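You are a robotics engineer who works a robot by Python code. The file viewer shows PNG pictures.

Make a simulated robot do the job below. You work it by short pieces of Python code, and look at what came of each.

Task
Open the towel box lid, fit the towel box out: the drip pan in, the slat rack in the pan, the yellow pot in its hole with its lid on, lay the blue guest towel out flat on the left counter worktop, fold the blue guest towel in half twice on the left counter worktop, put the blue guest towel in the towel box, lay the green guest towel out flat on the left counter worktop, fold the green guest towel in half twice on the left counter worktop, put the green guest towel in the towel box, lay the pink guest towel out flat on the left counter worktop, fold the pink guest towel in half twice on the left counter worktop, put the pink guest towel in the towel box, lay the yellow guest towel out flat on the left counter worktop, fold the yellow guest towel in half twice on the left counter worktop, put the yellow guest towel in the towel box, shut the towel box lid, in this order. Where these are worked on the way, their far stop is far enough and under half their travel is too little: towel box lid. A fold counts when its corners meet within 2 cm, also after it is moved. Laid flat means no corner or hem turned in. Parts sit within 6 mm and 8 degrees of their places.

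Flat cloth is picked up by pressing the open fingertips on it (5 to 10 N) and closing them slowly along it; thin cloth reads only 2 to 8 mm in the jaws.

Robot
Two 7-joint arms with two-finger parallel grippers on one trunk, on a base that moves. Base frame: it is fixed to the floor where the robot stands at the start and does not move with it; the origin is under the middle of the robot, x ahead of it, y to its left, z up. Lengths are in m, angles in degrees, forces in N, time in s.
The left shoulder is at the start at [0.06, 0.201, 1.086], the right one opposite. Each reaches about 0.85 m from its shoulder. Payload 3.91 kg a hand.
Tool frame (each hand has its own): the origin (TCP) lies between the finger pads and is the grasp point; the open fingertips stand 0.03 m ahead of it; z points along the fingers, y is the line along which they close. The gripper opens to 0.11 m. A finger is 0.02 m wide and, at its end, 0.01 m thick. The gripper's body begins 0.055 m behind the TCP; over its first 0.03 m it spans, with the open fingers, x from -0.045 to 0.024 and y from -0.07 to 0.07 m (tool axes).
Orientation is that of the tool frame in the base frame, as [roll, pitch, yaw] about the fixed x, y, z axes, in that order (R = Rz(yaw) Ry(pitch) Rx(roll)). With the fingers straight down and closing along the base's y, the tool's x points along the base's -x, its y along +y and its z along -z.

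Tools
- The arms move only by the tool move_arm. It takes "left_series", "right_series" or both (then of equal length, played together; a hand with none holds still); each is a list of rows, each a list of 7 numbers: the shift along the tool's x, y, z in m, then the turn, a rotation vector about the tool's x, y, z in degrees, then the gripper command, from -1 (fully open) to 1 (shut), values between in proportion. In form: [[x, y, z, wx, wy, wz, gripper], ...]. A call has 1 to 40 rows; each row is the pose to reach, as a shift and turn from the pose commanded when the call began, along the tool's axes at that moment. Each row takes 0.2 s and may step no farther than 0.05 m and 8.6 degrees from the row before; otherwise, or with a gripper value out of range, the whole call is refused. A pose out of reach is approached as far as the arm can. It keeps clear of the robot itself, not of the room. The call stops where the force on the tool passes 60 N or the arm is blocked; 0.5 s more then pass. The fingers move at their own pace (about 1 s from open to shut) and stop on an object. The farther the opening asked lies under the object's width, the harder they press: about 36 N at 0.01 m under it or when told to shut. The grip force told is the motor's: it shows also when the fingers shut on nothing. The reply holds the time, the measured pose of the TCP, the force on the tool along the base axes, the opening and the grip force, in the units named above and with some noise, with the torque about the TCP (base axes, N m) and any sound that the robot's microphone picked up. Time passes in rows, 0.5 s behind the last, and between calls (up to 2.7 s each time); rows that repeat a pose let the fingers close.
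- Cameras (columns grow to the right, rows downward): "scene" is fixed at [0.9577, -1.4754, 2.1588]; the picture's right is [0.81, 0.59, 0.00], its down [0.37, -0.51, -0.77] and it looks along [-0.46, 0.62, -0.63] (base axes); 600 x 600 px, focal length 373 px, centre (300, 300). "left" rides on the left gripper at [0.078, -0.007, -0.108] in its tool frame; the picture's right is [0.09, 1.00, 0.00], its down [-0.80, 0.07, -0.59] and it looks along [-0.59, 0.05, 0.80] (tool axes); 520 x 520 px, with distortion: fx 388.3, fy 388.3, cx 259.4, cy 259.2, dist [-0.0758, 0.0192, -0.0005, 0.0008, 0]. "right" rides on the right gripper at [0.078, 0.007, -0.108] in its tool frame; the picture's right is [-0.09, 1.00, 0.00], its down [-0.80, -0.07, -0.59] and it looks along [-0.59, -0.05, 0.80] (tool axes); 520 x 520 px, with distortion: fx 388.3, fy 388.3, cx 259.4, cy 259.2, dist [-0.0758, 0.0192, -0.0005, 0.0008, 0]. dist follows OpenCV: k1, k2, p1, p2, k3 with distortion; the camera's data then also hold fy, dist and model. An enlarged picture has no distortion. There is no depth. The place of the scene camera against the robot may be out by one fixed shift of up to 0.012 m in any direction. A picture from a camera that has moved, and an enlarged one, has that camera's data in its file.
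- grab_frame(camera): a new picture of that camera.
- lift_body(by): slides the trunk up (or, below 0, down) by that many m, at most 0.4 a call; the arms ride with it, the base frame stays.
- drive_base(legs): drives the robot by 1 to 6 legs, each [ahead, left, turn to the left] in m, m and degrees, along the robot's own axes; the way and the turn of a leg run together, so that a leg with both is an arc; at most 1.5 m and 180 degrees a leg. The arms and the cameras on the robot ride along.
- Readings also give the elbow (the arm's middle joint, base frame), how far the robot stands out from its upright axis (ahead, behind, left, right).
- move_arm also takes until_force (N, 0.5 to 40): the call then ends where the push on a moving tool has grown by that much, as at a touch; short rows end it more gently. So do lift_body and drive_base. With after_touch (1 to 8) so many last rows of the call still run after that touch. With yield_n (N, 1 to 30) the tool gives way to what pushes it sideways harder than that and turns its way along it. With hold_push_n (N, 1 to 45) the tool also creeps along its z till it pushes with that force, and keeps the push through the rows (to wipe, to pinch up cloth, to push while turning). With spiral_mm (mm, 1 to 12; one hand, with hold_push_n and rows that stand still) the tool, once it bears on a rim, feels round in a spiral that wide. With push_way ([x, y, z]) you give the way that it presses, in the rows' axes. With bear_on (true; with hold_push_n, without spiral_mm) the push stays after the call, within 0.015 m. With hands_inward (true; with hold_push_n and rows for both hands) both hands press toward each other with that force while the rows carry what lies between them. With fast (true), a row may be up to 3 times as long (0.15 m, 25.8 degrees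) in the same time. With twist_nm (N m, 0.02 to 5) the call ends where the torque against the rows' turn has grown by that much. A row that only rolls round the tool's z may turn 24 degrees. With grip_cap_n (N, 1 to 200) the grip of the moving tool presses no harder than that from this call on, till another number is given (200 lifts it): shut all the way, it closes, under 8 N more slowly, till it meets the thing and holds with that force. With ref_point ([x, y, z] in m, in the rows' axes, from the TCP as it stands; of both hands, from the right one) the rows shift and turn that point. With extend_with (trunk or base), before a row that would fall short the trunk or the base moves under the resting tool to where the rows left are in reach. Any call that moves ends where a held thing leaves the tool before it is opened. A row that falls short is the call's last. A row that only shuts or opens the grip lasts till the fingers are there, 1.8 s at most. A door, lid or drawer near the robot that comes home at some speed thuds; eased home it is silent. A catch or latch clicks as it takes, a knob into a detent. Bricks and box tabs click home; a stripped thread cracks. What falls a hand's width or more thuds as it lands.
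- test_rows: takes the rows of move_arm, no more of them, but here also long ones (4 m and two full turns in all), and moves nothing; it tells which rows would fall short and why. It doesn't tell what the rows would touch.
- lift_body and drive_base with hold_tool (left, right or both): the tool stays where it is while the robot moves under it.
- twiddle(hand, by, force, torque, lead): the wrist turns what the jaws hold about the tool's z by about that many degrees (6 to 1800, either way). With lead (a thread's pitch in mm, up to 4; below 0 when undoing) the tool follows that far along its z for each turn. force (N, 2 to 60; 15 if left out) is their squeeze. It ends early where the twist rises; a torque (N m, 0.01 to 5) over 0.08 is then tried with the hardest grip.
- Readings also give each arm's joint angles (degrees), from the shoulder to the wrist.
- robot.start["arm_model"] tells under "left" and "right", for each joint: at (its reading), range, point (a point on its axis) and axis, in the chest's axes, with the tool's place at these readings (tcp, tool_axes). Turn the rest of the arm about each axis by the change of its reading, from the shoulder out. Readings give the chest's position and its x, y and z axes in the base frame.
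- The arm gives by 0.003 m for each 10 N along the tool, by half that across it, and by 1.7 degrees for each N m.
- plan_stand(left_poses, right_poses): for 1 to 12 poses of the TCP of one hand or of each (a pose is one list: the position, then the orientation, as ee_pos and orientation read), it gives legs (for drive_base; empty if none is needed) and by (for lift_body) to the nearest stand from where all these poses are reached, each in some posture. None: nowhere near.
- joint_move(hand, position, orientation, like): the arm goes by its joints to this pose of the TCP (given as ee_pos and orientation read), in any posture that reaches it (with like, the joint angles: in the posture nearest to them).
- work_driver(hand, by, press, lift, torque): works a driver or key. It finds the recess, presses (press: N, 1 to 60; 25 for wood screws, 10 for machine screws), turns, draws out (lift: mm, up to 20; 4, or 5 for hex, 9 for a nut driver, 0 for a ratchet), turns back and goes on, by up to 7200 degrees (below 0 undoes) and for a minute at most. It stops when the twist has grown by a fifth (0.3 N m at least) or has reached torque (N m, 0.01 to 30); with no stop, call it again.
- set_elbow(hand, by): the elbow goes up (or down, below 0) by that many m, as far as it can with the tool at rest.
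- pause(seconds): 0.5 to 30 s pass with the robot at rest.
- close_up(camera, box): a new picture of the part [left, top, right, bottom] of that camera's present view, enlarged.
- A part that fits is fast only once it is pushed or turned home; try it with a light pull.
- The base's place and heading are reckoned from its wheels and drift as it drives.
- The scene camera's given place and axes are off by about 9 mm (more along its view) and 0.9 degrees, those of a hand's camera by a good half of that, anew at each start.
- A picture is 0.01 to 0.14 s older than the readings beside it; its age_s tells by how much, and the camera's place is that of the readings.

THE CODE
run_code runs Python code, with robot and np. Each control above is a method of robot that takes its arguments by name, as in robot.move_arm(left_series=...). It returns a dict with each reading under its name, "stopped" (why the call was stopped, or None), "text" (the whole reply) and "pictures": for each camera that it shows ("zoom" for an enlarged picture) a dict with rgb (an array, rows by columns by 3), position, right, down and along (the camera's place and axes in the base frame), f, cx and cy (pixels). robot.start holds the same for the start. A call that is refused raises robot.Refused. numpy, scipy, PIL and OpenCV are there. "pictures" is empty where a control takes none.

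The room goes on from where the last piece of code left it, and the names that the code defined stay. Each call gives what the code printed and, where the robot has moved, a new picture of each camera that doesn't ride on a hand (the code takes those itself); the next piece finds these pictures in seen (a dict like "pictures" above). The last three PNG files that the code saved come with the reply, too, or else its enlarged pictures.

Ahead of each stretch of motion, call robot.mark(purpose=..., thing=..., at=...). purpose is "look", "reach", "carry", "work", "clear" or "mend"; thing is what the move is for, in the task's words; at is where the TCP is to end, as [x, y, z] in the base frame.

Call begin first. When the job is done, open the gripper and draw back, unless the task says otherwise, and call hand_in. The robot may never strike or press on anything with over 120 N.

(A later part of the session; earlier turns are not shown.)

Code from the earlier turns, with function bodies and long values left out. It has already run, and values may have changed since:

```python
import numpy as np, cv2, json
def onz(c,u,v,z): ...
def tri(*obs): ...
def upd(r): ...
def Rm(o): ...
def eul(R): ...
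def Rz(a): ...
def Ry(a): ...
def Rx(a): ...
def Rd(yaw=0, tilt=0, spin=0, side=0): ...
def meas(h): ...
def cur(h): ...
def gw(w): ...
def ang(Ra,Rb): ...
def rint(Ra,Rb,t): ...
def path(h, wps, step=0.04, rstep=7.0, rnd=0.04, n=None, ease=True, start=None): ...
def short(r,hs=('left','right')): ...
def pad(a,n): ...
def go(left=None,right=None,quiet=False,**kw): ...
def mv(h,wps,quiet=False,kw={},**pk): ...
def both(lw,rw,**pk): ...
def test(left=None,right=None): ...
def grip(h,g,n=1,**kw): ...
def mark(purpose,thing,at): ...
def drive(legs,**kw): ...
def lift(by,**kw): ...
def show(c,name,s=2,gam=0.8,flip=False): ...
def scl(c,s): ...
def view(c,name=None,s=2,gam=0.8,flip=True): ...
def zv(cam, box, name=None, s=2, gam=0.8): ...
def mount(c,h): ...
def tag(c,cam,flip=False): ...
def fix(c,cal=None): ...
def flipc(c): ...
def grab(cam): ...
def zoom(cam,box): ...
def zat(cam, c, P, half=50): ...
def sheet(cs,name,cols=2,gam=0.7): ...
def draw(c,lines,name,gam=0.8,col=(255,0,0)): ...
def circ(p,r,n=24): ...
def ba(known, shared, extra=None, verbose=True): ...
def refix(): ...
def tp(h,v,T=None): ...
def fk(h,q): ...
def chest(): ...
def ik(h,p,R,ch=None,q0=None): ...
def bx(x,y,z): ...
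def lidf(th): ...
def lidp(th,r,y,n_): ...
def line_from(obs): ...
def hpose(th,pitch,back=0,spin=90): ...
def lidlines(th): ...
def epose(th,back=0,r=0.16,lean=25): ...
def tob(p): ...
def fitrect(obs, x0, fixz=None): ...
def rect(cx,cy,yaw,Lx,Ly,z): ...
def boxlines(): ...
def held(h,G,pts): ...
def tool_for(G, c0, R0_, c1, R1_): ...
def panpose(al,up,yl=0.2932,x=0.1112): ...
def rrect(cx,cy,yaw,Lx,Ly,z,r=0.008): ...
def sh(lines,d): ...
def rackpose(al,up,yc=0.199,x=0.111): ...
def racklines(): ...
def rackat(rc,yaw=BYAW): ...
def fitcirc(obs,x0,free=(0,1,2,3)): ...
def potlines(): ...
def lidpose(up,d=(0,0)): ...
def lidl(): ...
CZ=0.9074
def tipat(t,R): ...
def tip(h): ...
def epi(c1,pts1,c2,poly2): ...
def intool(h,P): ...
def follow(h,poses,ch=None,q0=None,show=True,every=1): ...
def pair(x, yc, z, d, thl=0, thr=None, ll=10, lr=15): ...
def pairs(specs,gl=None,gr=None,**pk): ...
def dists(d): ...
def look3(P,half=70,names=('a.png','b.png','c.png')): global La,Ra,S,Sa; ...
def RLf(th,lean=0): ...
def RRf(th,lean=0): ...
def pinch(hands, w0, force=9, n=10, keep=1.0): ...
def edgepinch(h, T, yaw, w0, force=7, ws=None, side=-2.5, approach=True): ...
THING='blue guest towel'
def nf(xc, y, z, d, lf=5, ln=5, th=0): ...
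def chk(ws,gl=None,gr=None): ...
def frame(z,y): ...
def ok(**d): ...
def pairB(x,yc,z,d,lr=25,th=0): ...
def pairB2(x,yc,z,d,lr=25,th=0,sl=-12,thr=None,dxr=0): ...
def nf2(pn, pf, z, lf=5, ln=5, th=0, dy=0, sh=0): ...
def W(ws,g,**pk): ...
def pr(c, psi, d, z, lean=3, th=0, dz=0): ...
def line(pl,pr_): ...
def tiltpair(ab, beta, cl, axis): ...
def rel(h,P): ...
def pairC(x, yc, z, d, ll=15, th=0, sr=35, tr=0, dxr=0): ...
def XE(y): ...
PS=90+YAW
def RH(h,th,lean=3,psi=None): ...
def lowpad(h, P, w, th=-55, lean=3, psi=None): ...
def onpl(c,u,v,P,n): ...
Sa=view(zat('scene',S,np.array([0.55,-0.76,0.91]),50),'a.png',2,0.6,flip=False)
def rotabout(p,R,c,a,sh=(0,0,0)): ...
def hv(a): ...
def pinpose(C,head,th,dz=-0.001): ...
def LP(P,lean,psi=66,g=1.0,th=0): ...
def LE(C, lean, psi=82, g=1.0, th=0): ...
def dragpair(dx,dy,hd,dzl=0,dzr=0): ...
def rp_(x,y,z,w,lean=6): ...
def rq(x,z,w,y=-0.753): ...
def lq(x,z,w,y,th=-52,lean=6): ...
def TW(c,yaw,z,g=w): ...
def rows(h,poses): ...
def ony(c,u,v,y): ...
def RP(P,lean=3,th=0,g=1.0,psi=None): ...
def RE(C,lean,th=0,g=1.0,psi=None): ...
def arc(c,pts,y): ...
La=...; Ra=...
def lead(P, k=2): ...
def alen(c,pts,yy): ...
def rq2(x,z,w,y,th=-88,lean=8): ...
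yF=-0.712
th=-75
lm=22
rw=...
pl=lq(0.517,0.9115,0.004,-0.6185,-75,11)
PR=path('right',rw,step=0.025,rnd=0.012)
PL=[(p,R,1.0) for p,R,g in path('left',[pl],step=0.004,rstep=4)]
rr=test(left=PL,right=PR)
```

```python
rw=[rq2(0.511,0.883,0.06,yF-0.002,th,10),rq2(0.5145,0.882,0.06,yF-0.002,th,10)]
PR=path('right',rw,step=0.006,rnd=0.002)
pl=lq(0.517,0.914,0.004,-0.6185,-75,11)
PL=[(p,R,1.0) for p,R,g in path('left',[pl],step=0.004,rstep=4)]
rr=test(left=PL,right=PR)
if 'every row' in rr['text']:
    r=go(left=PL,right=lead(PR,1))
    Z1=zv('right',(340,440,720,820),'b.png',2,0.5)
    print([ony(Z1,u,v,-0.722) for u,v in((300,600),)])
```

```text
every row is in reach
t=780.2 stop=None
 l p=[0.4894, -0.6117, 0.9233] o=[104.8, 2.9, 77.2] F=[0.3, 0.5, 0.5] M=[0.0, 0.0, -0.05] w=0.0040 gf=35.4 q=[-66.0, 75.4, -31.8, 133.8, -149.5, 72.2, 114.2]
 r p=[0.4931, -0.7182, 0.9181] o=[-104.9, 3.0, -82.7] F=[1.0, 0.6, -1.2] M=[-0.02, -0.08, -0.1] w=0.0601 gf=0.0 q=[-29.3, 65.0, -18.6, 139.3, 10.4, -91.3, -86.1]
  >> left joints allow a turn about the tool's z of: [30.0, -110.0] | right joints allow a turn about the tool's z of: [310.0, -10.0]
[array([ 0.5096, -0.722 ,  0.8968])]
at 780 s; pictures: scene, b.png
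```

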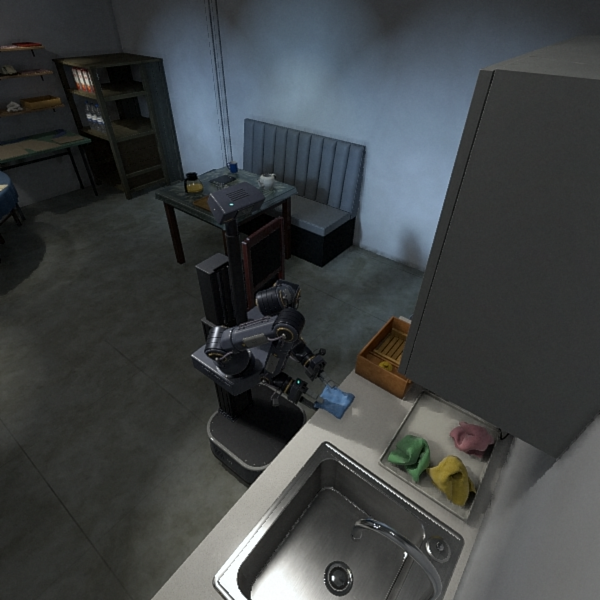

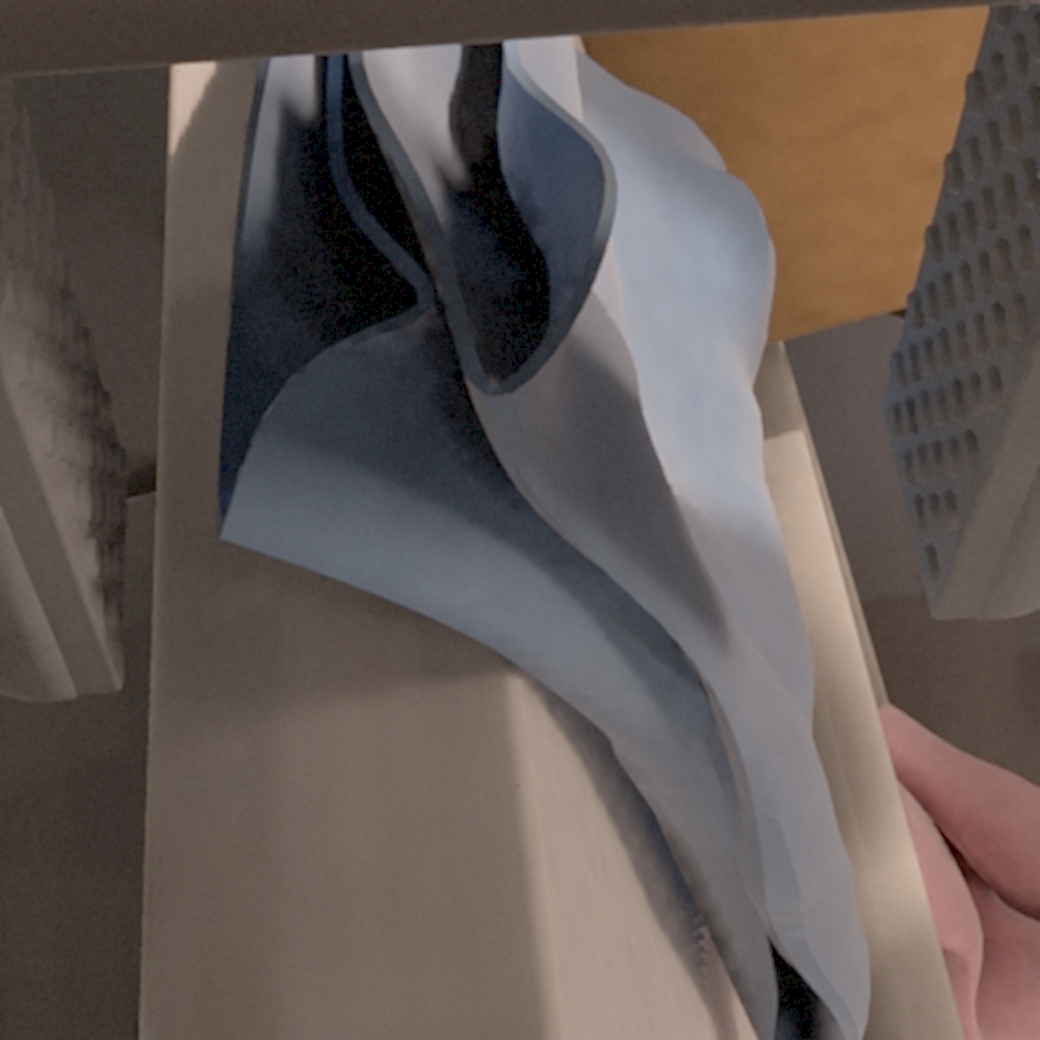

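```python
print(ony(Z1,222,540,-0.724),ony(Z1,495,392,-0.724))
yy=yF-0.004
rw=[rq2(0.5145,0.889,0.055,yy,th,10),rq2(0.5095,0.896,0.05,yy,th,10),rq2(0.507,0.904,0.045,yy,-78,10),rq2(0.508,0.9085,0.04,yy,-78,10)]
PR=path('right',rw,step=0.005,rnd=0.002)
rr=test(right=PR)
if 'every row' in rr['text']:
    r=go(right=lead(PR,1))
    Z1=zv('right',(340,440,720,820),'b.png',2,0.5)
```

```text
[ 0.498  -0.724   0.8954] [ 0.4906 -0.724   0.9166]
every row is in reach
t=781.8 stop=None
 r p=[0.483, -0.7203, 0.9341] o=[-102.1, 2.2, -82.6] F=[1.3, 0.5, -1.6] M=[0.01, -0.13, -0.08] w=0.0400 gf=0.0 q=[-30.2, 64.7, -18.6, 141.9, 11.4, -96.0, -86.1]
  >> right joints allow a turn about the tool's z of: [300.0, 0.0]
at 782 s; pictures: scene, b.png
```

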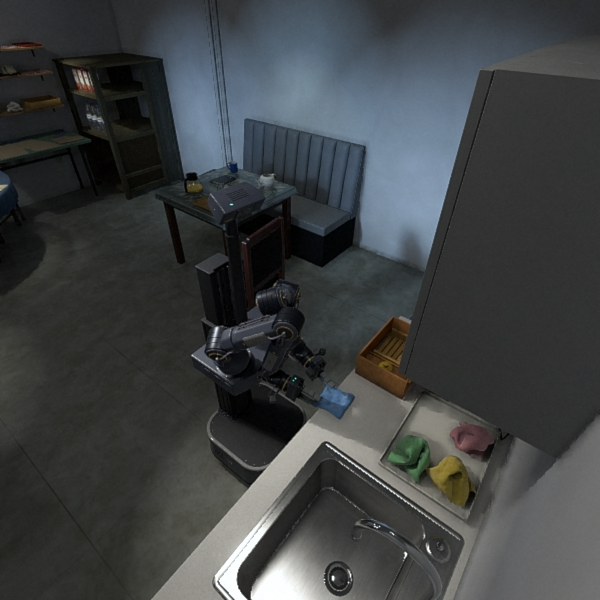

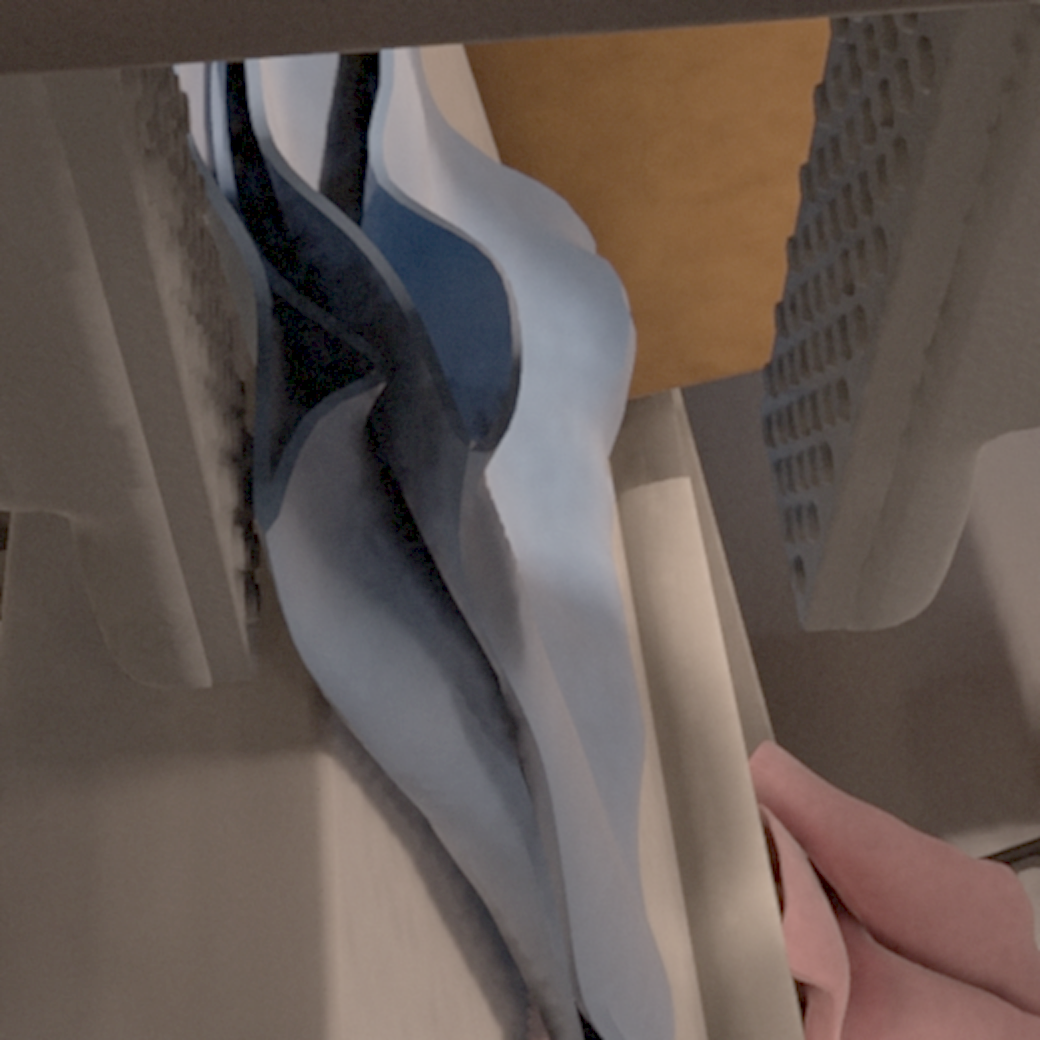

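```python
PR=lead(path('right',[rq2(0.512,0.910,0.034,yy,-77,10),rq2(0.512,0.912,0.012,yy,-76,10)],step=0.003,rnd=0.002),1)
p,R,g=rq2(0.512,0.9138,0.0045,yy,-75,10)
PR=pad(PR,len(PR)+1)+[(p,R,1.0)]*3
r=go(right=PR)
look3([0.56,-0.66,0.91],60)
Z1=zv('right',(380,440,720,780),'b.png',2,0.5)
print(tip('left'),tip('right'),np.linalg.norm(tip('left')-tip('right')))
```

```text
t=784.2 stop=None
 r p=[0.4832, -0.7205, 0.9235] o=[-105.2, 2.8, -82.7] F=[1.4, 0.8, -1.0] M=[-0.01, -0.06, -0.11] w=0.0040 gf=36.1 q=[-29.9, 64.2, -18.7, 141.5, 10.7, -92.3, -85.9]
  >> right joints allow a turn about the tool's z of: [300.0, 0.0]
[ 0.5176 -0.6185  0.9155] [ 0.5119 -0.7164  0.9156] 0.0981038566383675
at 784 s; pictures: scene, a.png, c.png, b.png
```

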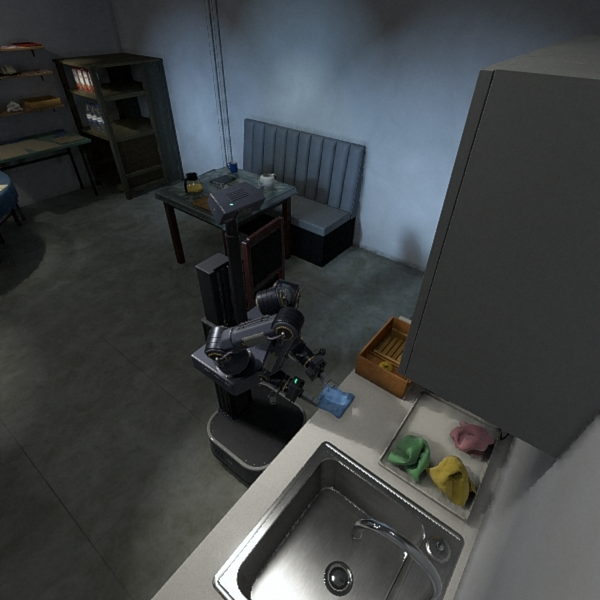

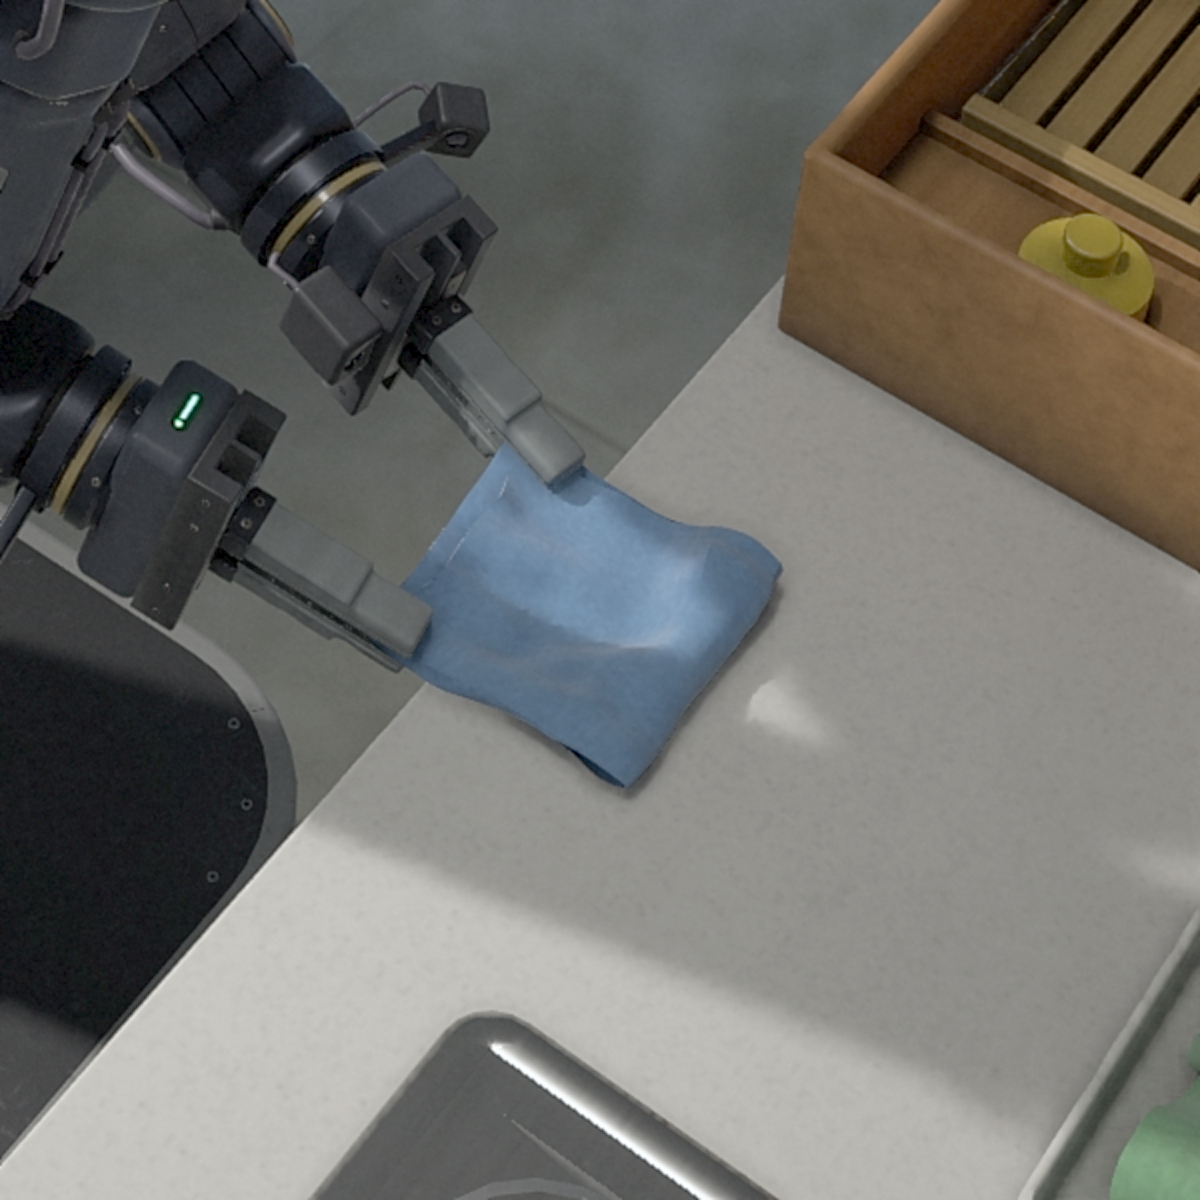

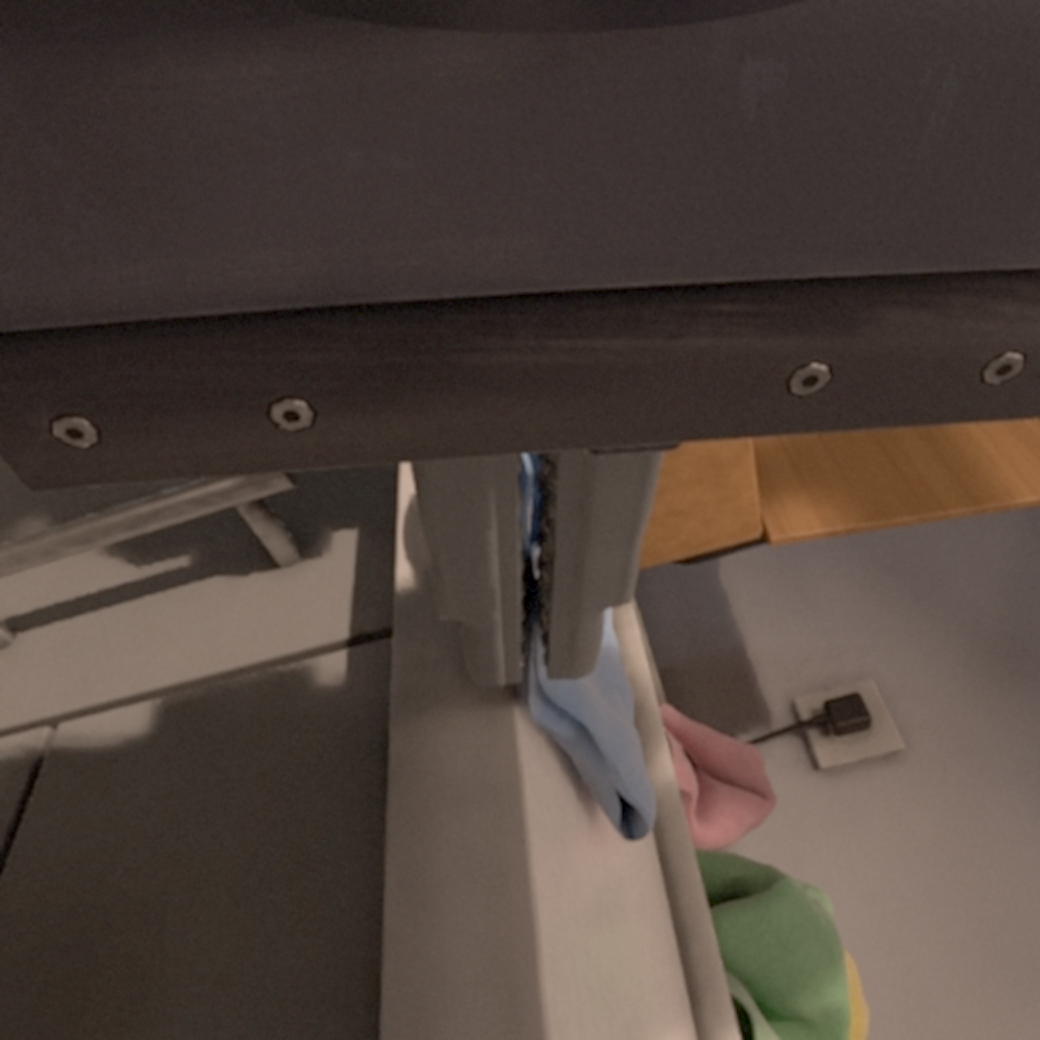

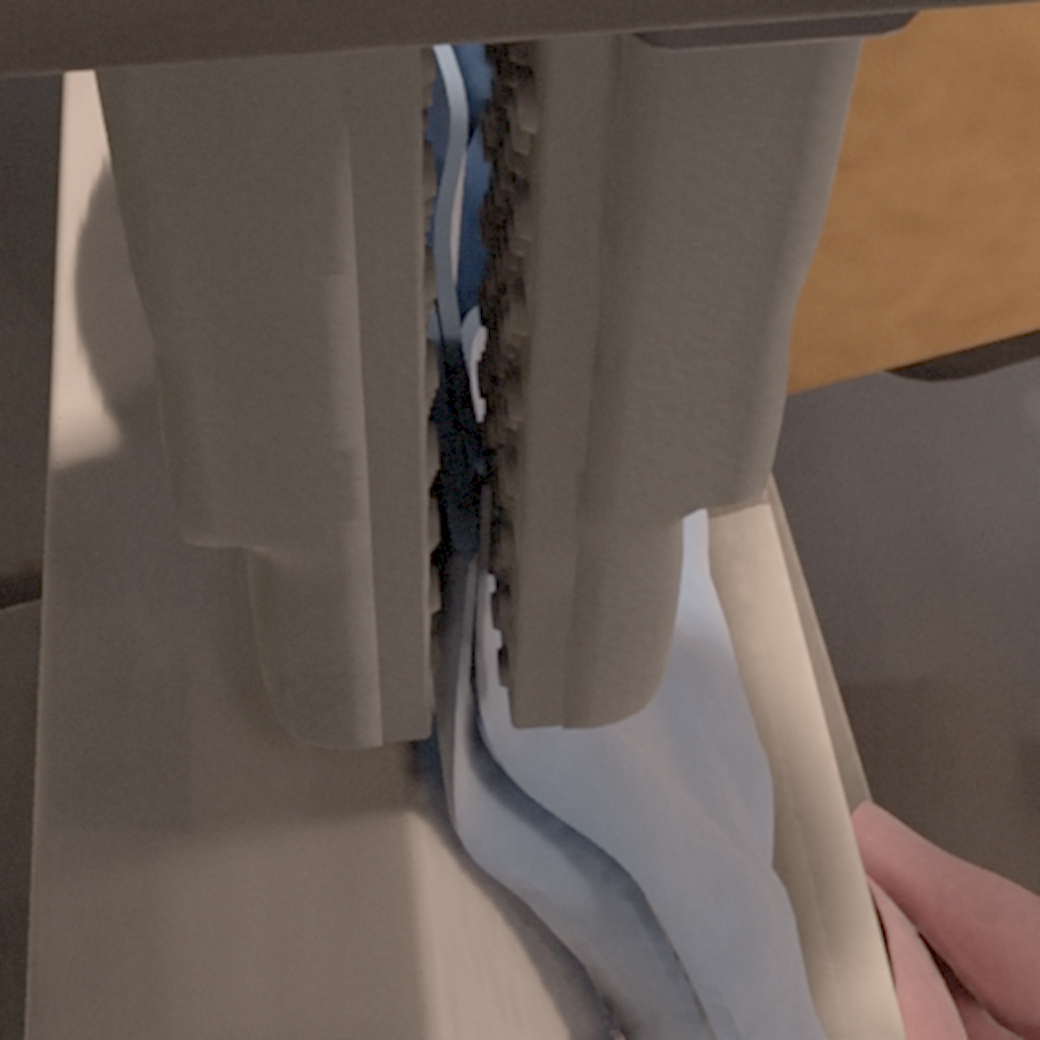

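```python
LN=(11,10)
def PP(x,y,z,th,d=0.096,psi=None): return pr([x,y],PS if psi is None else psi,d,z,LN,th)
mark('carry',THING,[0.56,-0.66,1.17])
ws=[PP(0.522,-0.667,0.955,-64),PP(0.552,-0.665,1.03,-40),PP(0.56,-0.655,1.145,-22)]
d=W(ws,1.0,step=0.025,rstep=6,rnd=0.03)
rr=test(**d)
if 'every row' in rr['text']:
    r=go(**d)
    look3([0.58,-0.62,1.08],70)
```

```text
every row is in reach
t=787.0 stop=None
 l p=[0.5514, -0.5994, 1.1724] o=[157.5, 10.4, 83.7] F=[-0.4, 0.2, -0.2] M=[-0.01, -0.1, 0.02] w=0.0040 gf=36.2 q=[-78.5, 43.3, -77.9, 87.6, -145.5, -61.7, 85.2]
 r p=[0.547, -0.708, 1.1723] o=[-157.7, 9.2, -88.4] F=[0.4, 0.3, -0.6] M=[-0.04, 0.0, -0.04] w=0.0040 gf=36.3 q=[-76.3, 35.9, -77.2, 90.8, 26.8, 59.6, -96.5]
  >> left joints allow a turn about the tool's z of: [270.0, -100.0] | right joints allow a turn about the tool's z of: [70.0, -100.0]
at 788 s; pictures: scene, a.png, b.png, c.png
```

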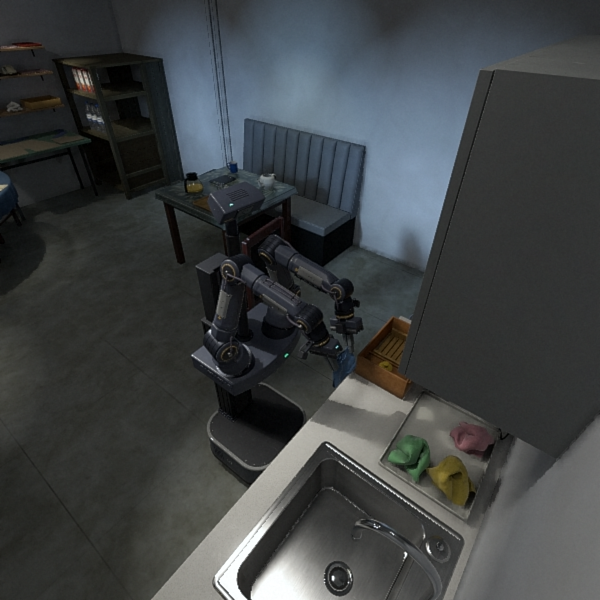

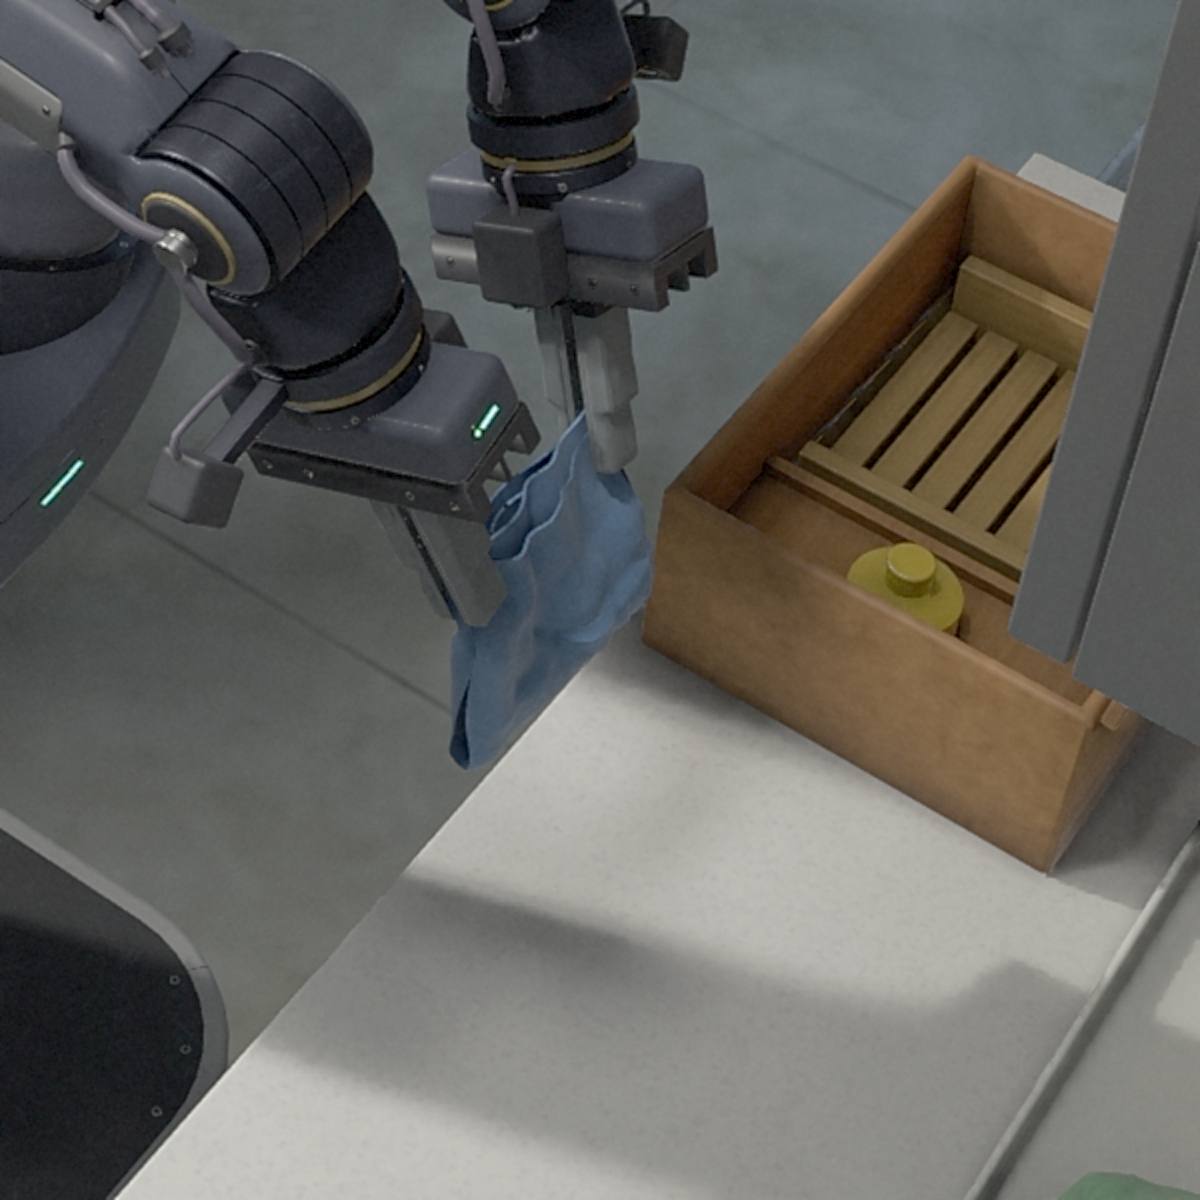

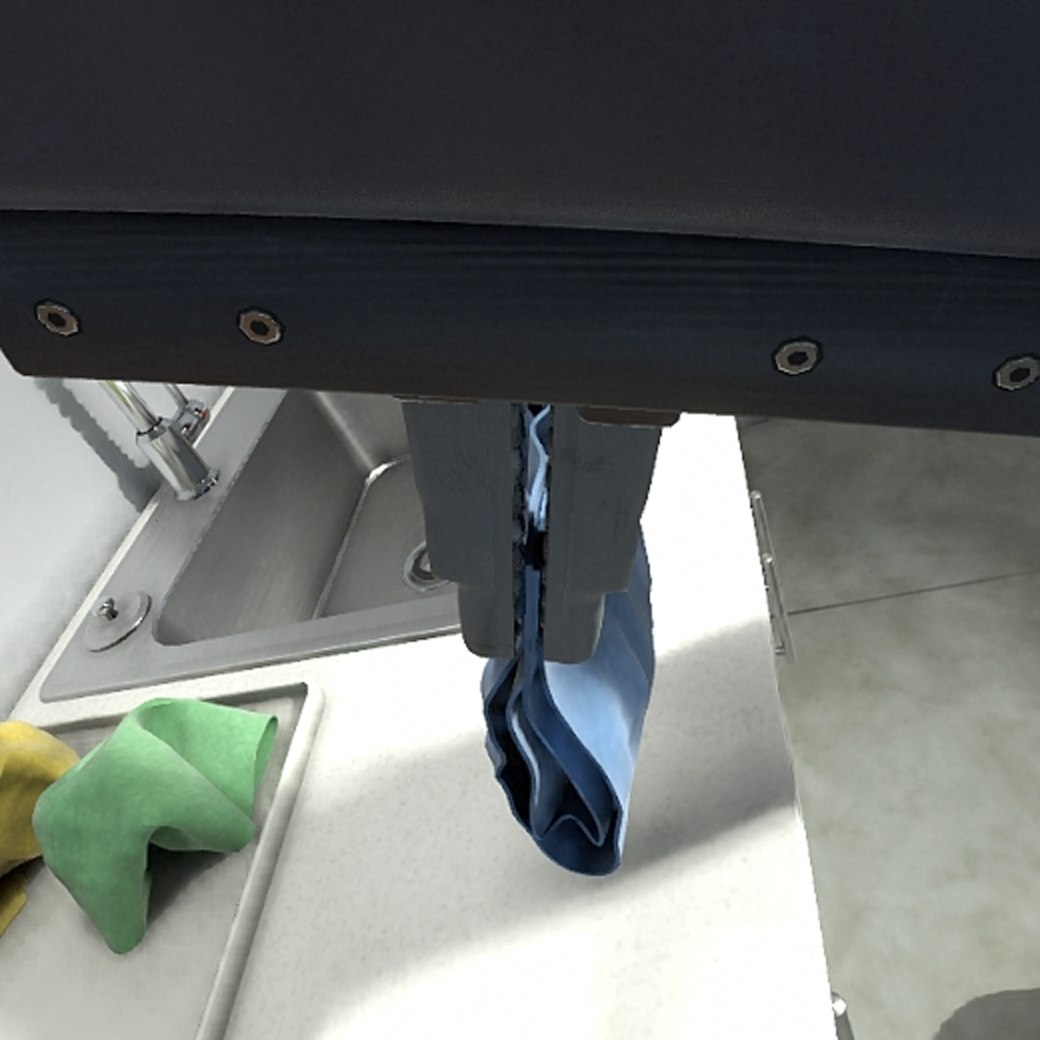

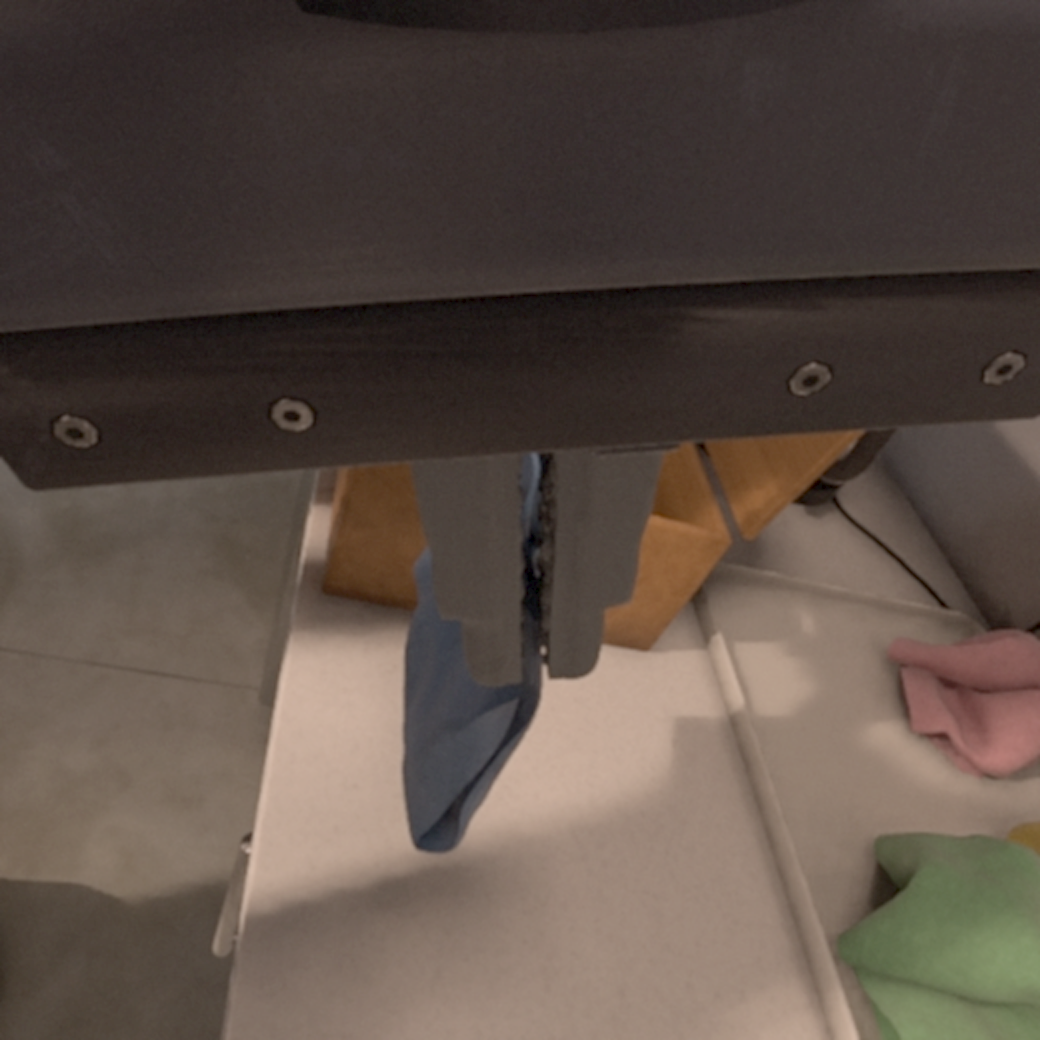

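```python
print(bx(0.113,0.198,0.03),bx(0.01,0.198,0.11),bx(0.2125,0.198,0.11),bx(0,0.198,0.11))
def BP(x,z,th,y=0.198,sh=(0,0),d=0.096):
    p=bx(x,y,z); return PP(p[0]-sh[0],p[1]-sh[1],p[2],th,d)
for sh in((0.151,0.025),(0.151,0.08),(0.13,0.12)):
    ws=[BP(0.155,0.235,-18,sh=sh),BP(0.16,0.135,-20,sh=sh),BP(0.125,0.11,-28,sh=sh),BP(0.075,0.07,-35,sh=sh),BP(0.03,0.16,-30,sh=sh)]
    d=W(ws,1.0,step=0.03,rstep=6,rnd=0.03)
    print(sh,end=' ');test(**d)
```

```text
[ 0.667  -0.3027  0.9374] [ 0.5641 -0.2986  1.0174] [ 0.7664 -0.3066  1.0174] [ 0.5541 -0.2983  1.0174]
(0.151, 0.025) every row is in reach
(0.151, 0.08) every row is in reach
(0.13, 0.12) every row is in reach
at 788 s; pictures: scene
```

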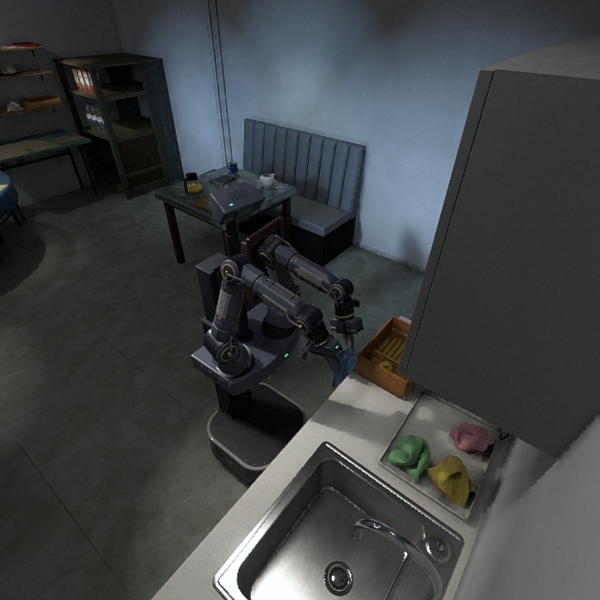

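```python
sh=(0.163,-0.005)
ws=[BP(0.155,0.235,-18,sh=sh),BP(0.16,0.135,-20,sh=sh),BP(0.125,0.11,-28,sh=sh),BP(0.075,0.07,-35,sh=sh),BP(0.03,0.16,-30,sh=sh)]
rr=test(**W(ws,1.0,step=0.03,rstep=6,rnd=0.03))
if 'every row' in rr['text']:
    mark('carry',THING,[0.71,-0.31,1.17])
    r=drive([[0.163,0,0]])
    d=W([BP(0.150,0.232,-18)],1.0,step=0.035,rstep=6)
    rr=test(**d)
    if 'every row' in rr['text']:
        r=go(**d)
        look3([0.67,-0.33,1.0],70)
```

```text
every row is in reach
t=789.6 stop=None
 l p=[0.7139, -0.6069, 1.1721] o=[157.7, 10.3, 83.5] F=[-0.4, 0.1, 0.3] M=[0.01, -0.08, 0.02] w=0.0040 gf=35.8 q=[-78.4, 43.4, -77.9, 87.5, -145.5, -62.0, 85.3]
 r p=[0.7099, -0.7155, 1.172] o=[-157.9, 9.4, -88.7] F=[0.6, 0.1, -0.7] M=[-0.03, 0.02, -0.01] w=0.0040 gf=36.1 q=[-75.9, 35.9, -77.0, 90.7, 26.9, 59.8, -96.5]
[0.2189, -0.6109, -2.2] [0.53, 0.29, 0.29, 0.29] [0.2215, -0.6134, 1.0854]
every row is in reach
t=793.1 stop=None
 l p=[0.6966, -0.2483, 1.1672] o=[161.7, 10.7, 84.4] F=[-0.2, 0.2, 0.1] M=[-0.02, -0.09, 0.02] w=0.0040 gf=35.9 q=[-42.1, 27.6, -89.7, 82.9, -145.5, -77.8, 40.4]
 r p=[0.693, -0.3569, 1.1671] o=[-161.5, 9.6, -89.2] F=[0.6, 0.7, -0.7] M=[-0.09, 0.05, -0.03] w=0.0040 gf=36.0 q=[-72.0, 71.2, -62.3, 36.8, 38.2, 81.9, -53.1]
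  >> left joints allow a turn about the tool's z of: [220.0, -40.0] | right joints allow a turn about the tool's z of: [230.0, -130.0]
at 793 s; pictures: scene, a.png, b.png, c.png
```

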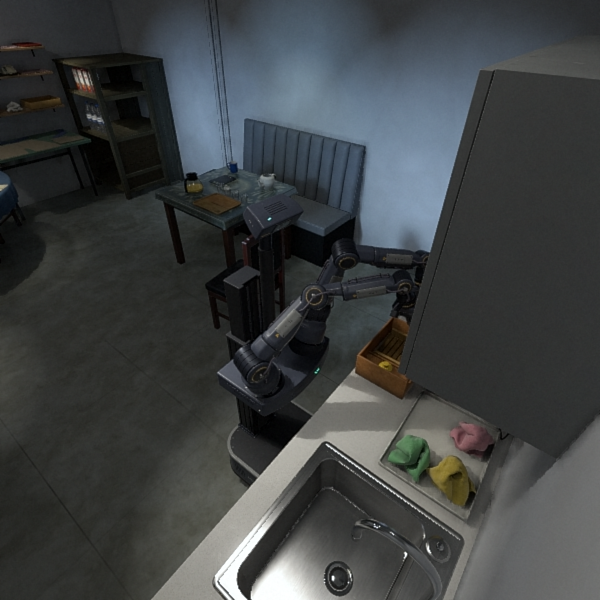

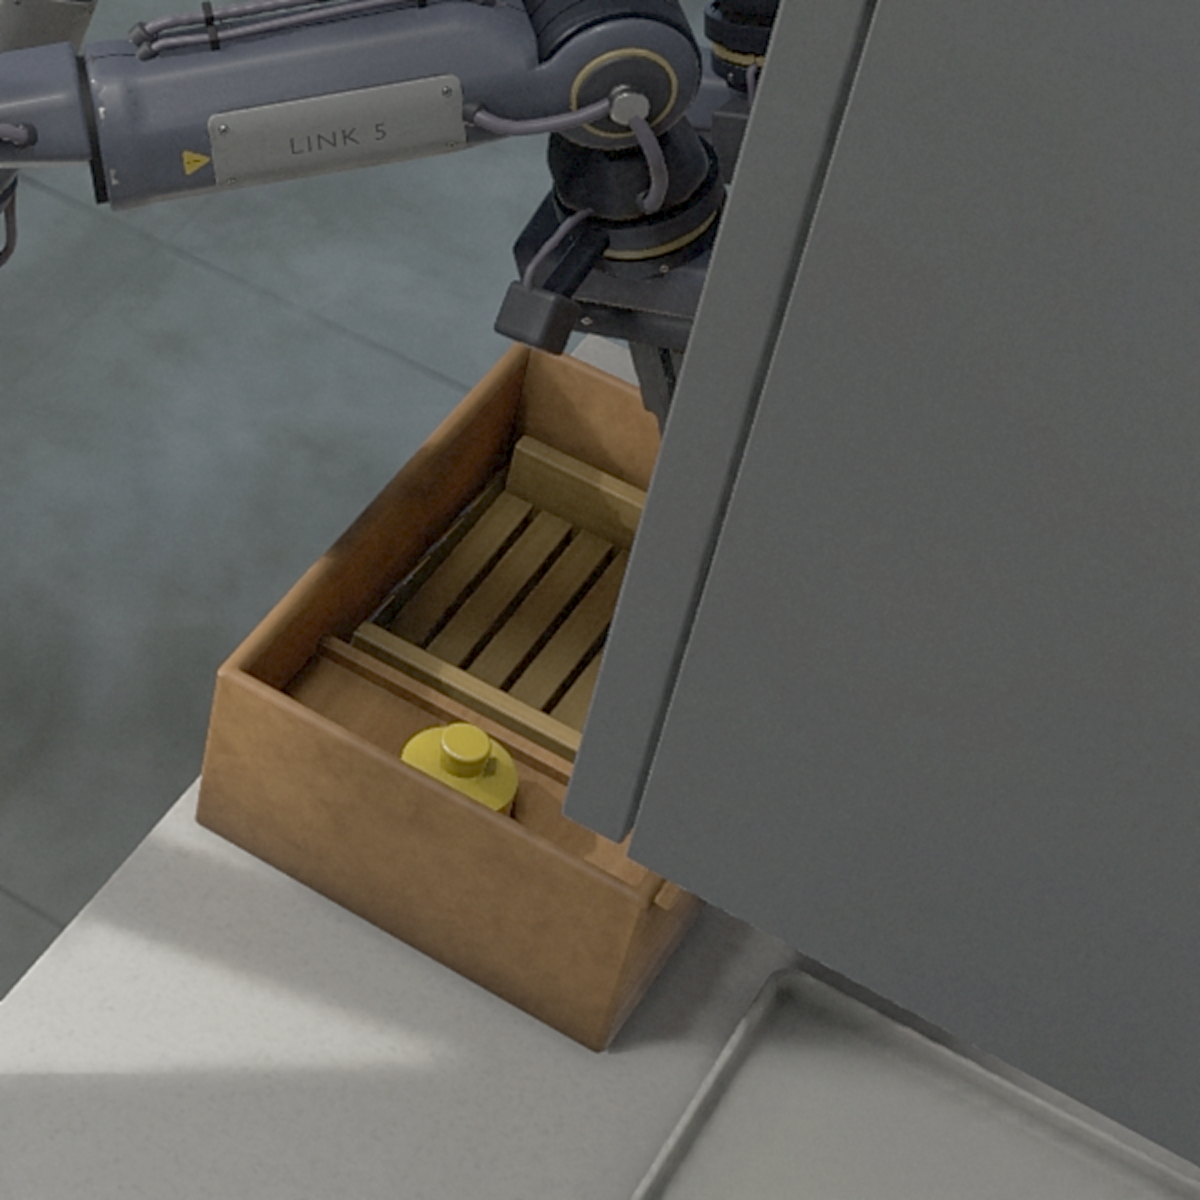

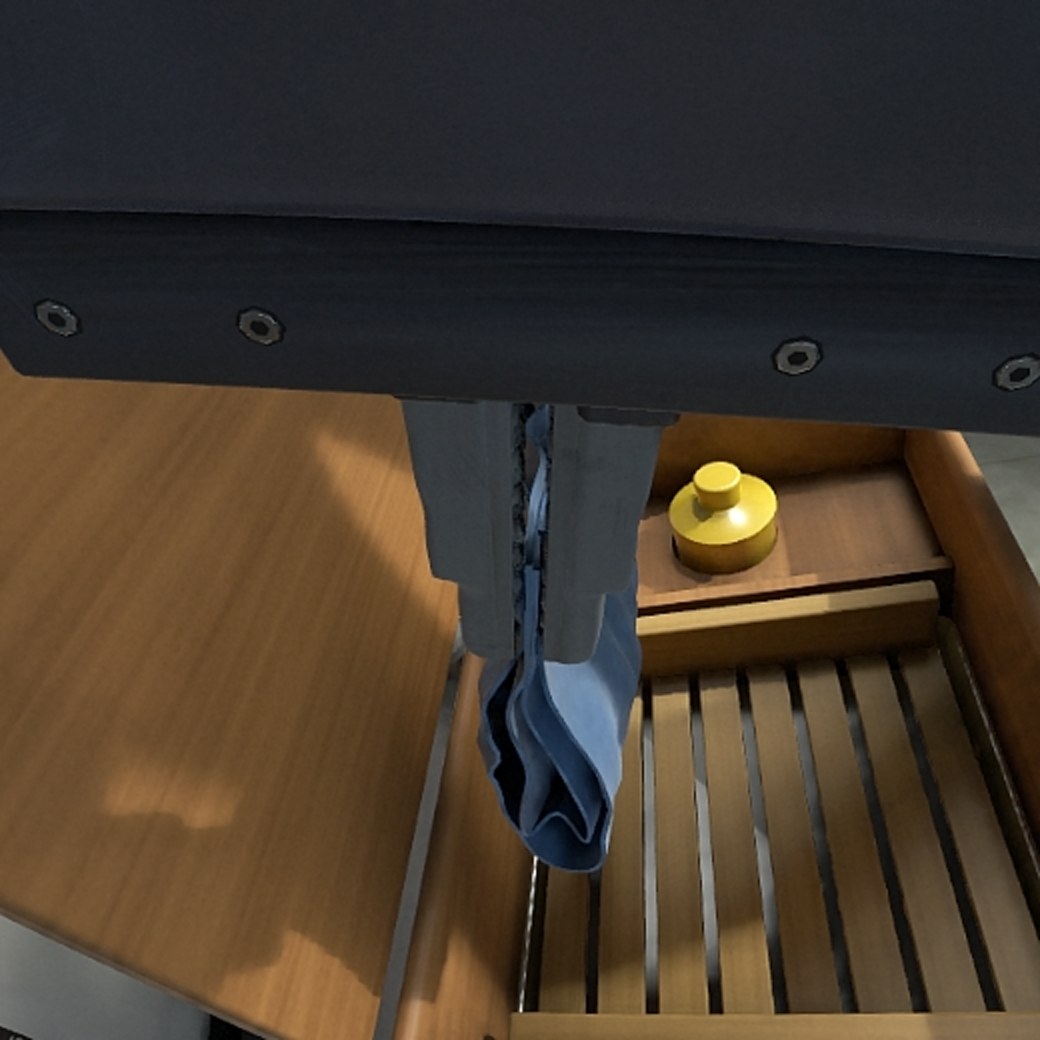

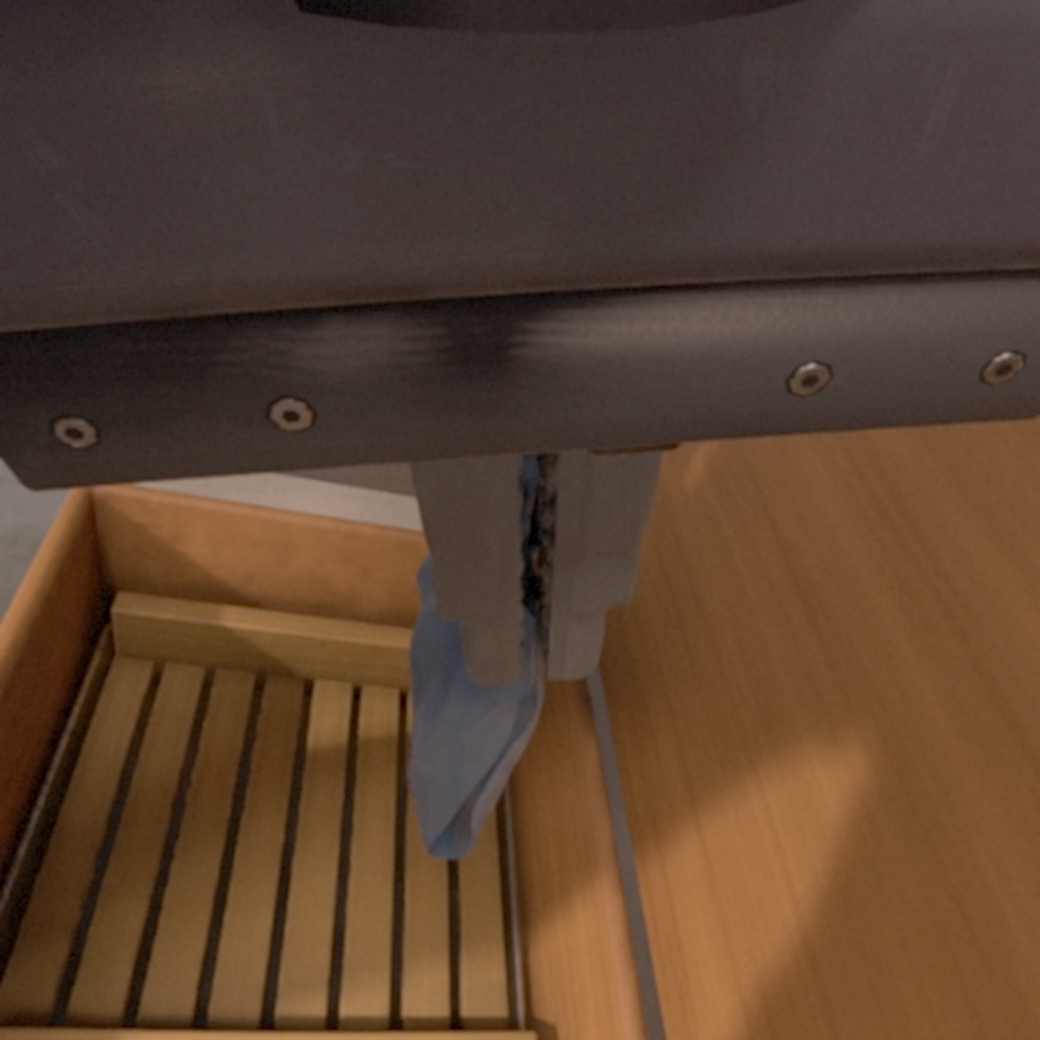

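```python
print(tob(onz(Ra,95,488,CZ+0.11)),tob(onz(Ra,113,608,CZ+0.061)),tob(onz(La,938,598,CZ+0.061)),tob(onz(La,513,1016,CZ+0.061)),tob(onz(Ra,535,1033,CZ+0.061)))
print(tob(onz(La,717,473,CZ+0.09)),tob(onz(La,905,432,CZ+0.11)))
print('hem bottom',tob(ony(La,570,870,tip('left')[1]+0.005)),'F bottom',tob(ony(Ra,450,857,tip('right')[1]-0.008)))
print(tob(tip('left')),tob(tip('right')))
```

```text
[0.0163 0.3039 0.11  ] [0.027  0.2819 0.061 ] [0.0239 0.1139 0.061 ] [0.2037 0.2749 0.061 ] [0.2033 0.1178 0.061 ]
[0.1092 0.039  0.09  ] [0.0239 0.0568 0.11  ]
hem bottom [0.1678 0.2534 0.1271] F bottom [0.1541 0.1422 0.1452]
[0.1496 0.2477 0.2318] [0.1504 0.1501 0.2316]
at 793 s; pictures: none, as the robot has not moved
```

```python
mark('carry',THING,bx(0.06,0.198,0.10))
d=W([BP(0.160,0.142,-20),BP(0.150,0.121,-24),BP(0.118,0.102,-29)],1.0,step=0.018,rstep=6,rnd=0.012)
rr=test(**d)
if 'every row' in rr['text']:
    r=go(**d,quiet=True)
    d=W([BP(0.076,0.070,-33)],1.0,step=0.008,rstep=6)
    r=go(**d,until_force=5)
    look3([0.64,-0.33,0.98],60)
```

```text
every row is in reach
t=799.6 stop=None
 l p=[0.6164, -0.2468, 1.002] o=[146.6, 9.2, 81.6] F=[0.0, 0.1, -0.1] M=[0.01, 0.02, 0.02] w=0.0040 gf=36.2 q=[-30.8, 12.6, -77.6, 122.1, -126.9, -37.5, -1.3]
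 r p=[0.612, -0.3538, 1.0022] o=[-146.7, 8.2, -86.7] F=[0.9, 0.4, -0.7] M=[-0.04, 0.12, -0.04] w=0.0040 gf=36.3 q=[-93.0, 71.6, -49.3, 81.1, 22.4, 35.6, -43.3]
  >> left joints allow a turn about the tool's z of: [180.0, -60.0] | right joints allow a turn about the tool's z of: [0.0, -180.0]
at 800 s; pictures: scene, a.png, b.png, c.png
```

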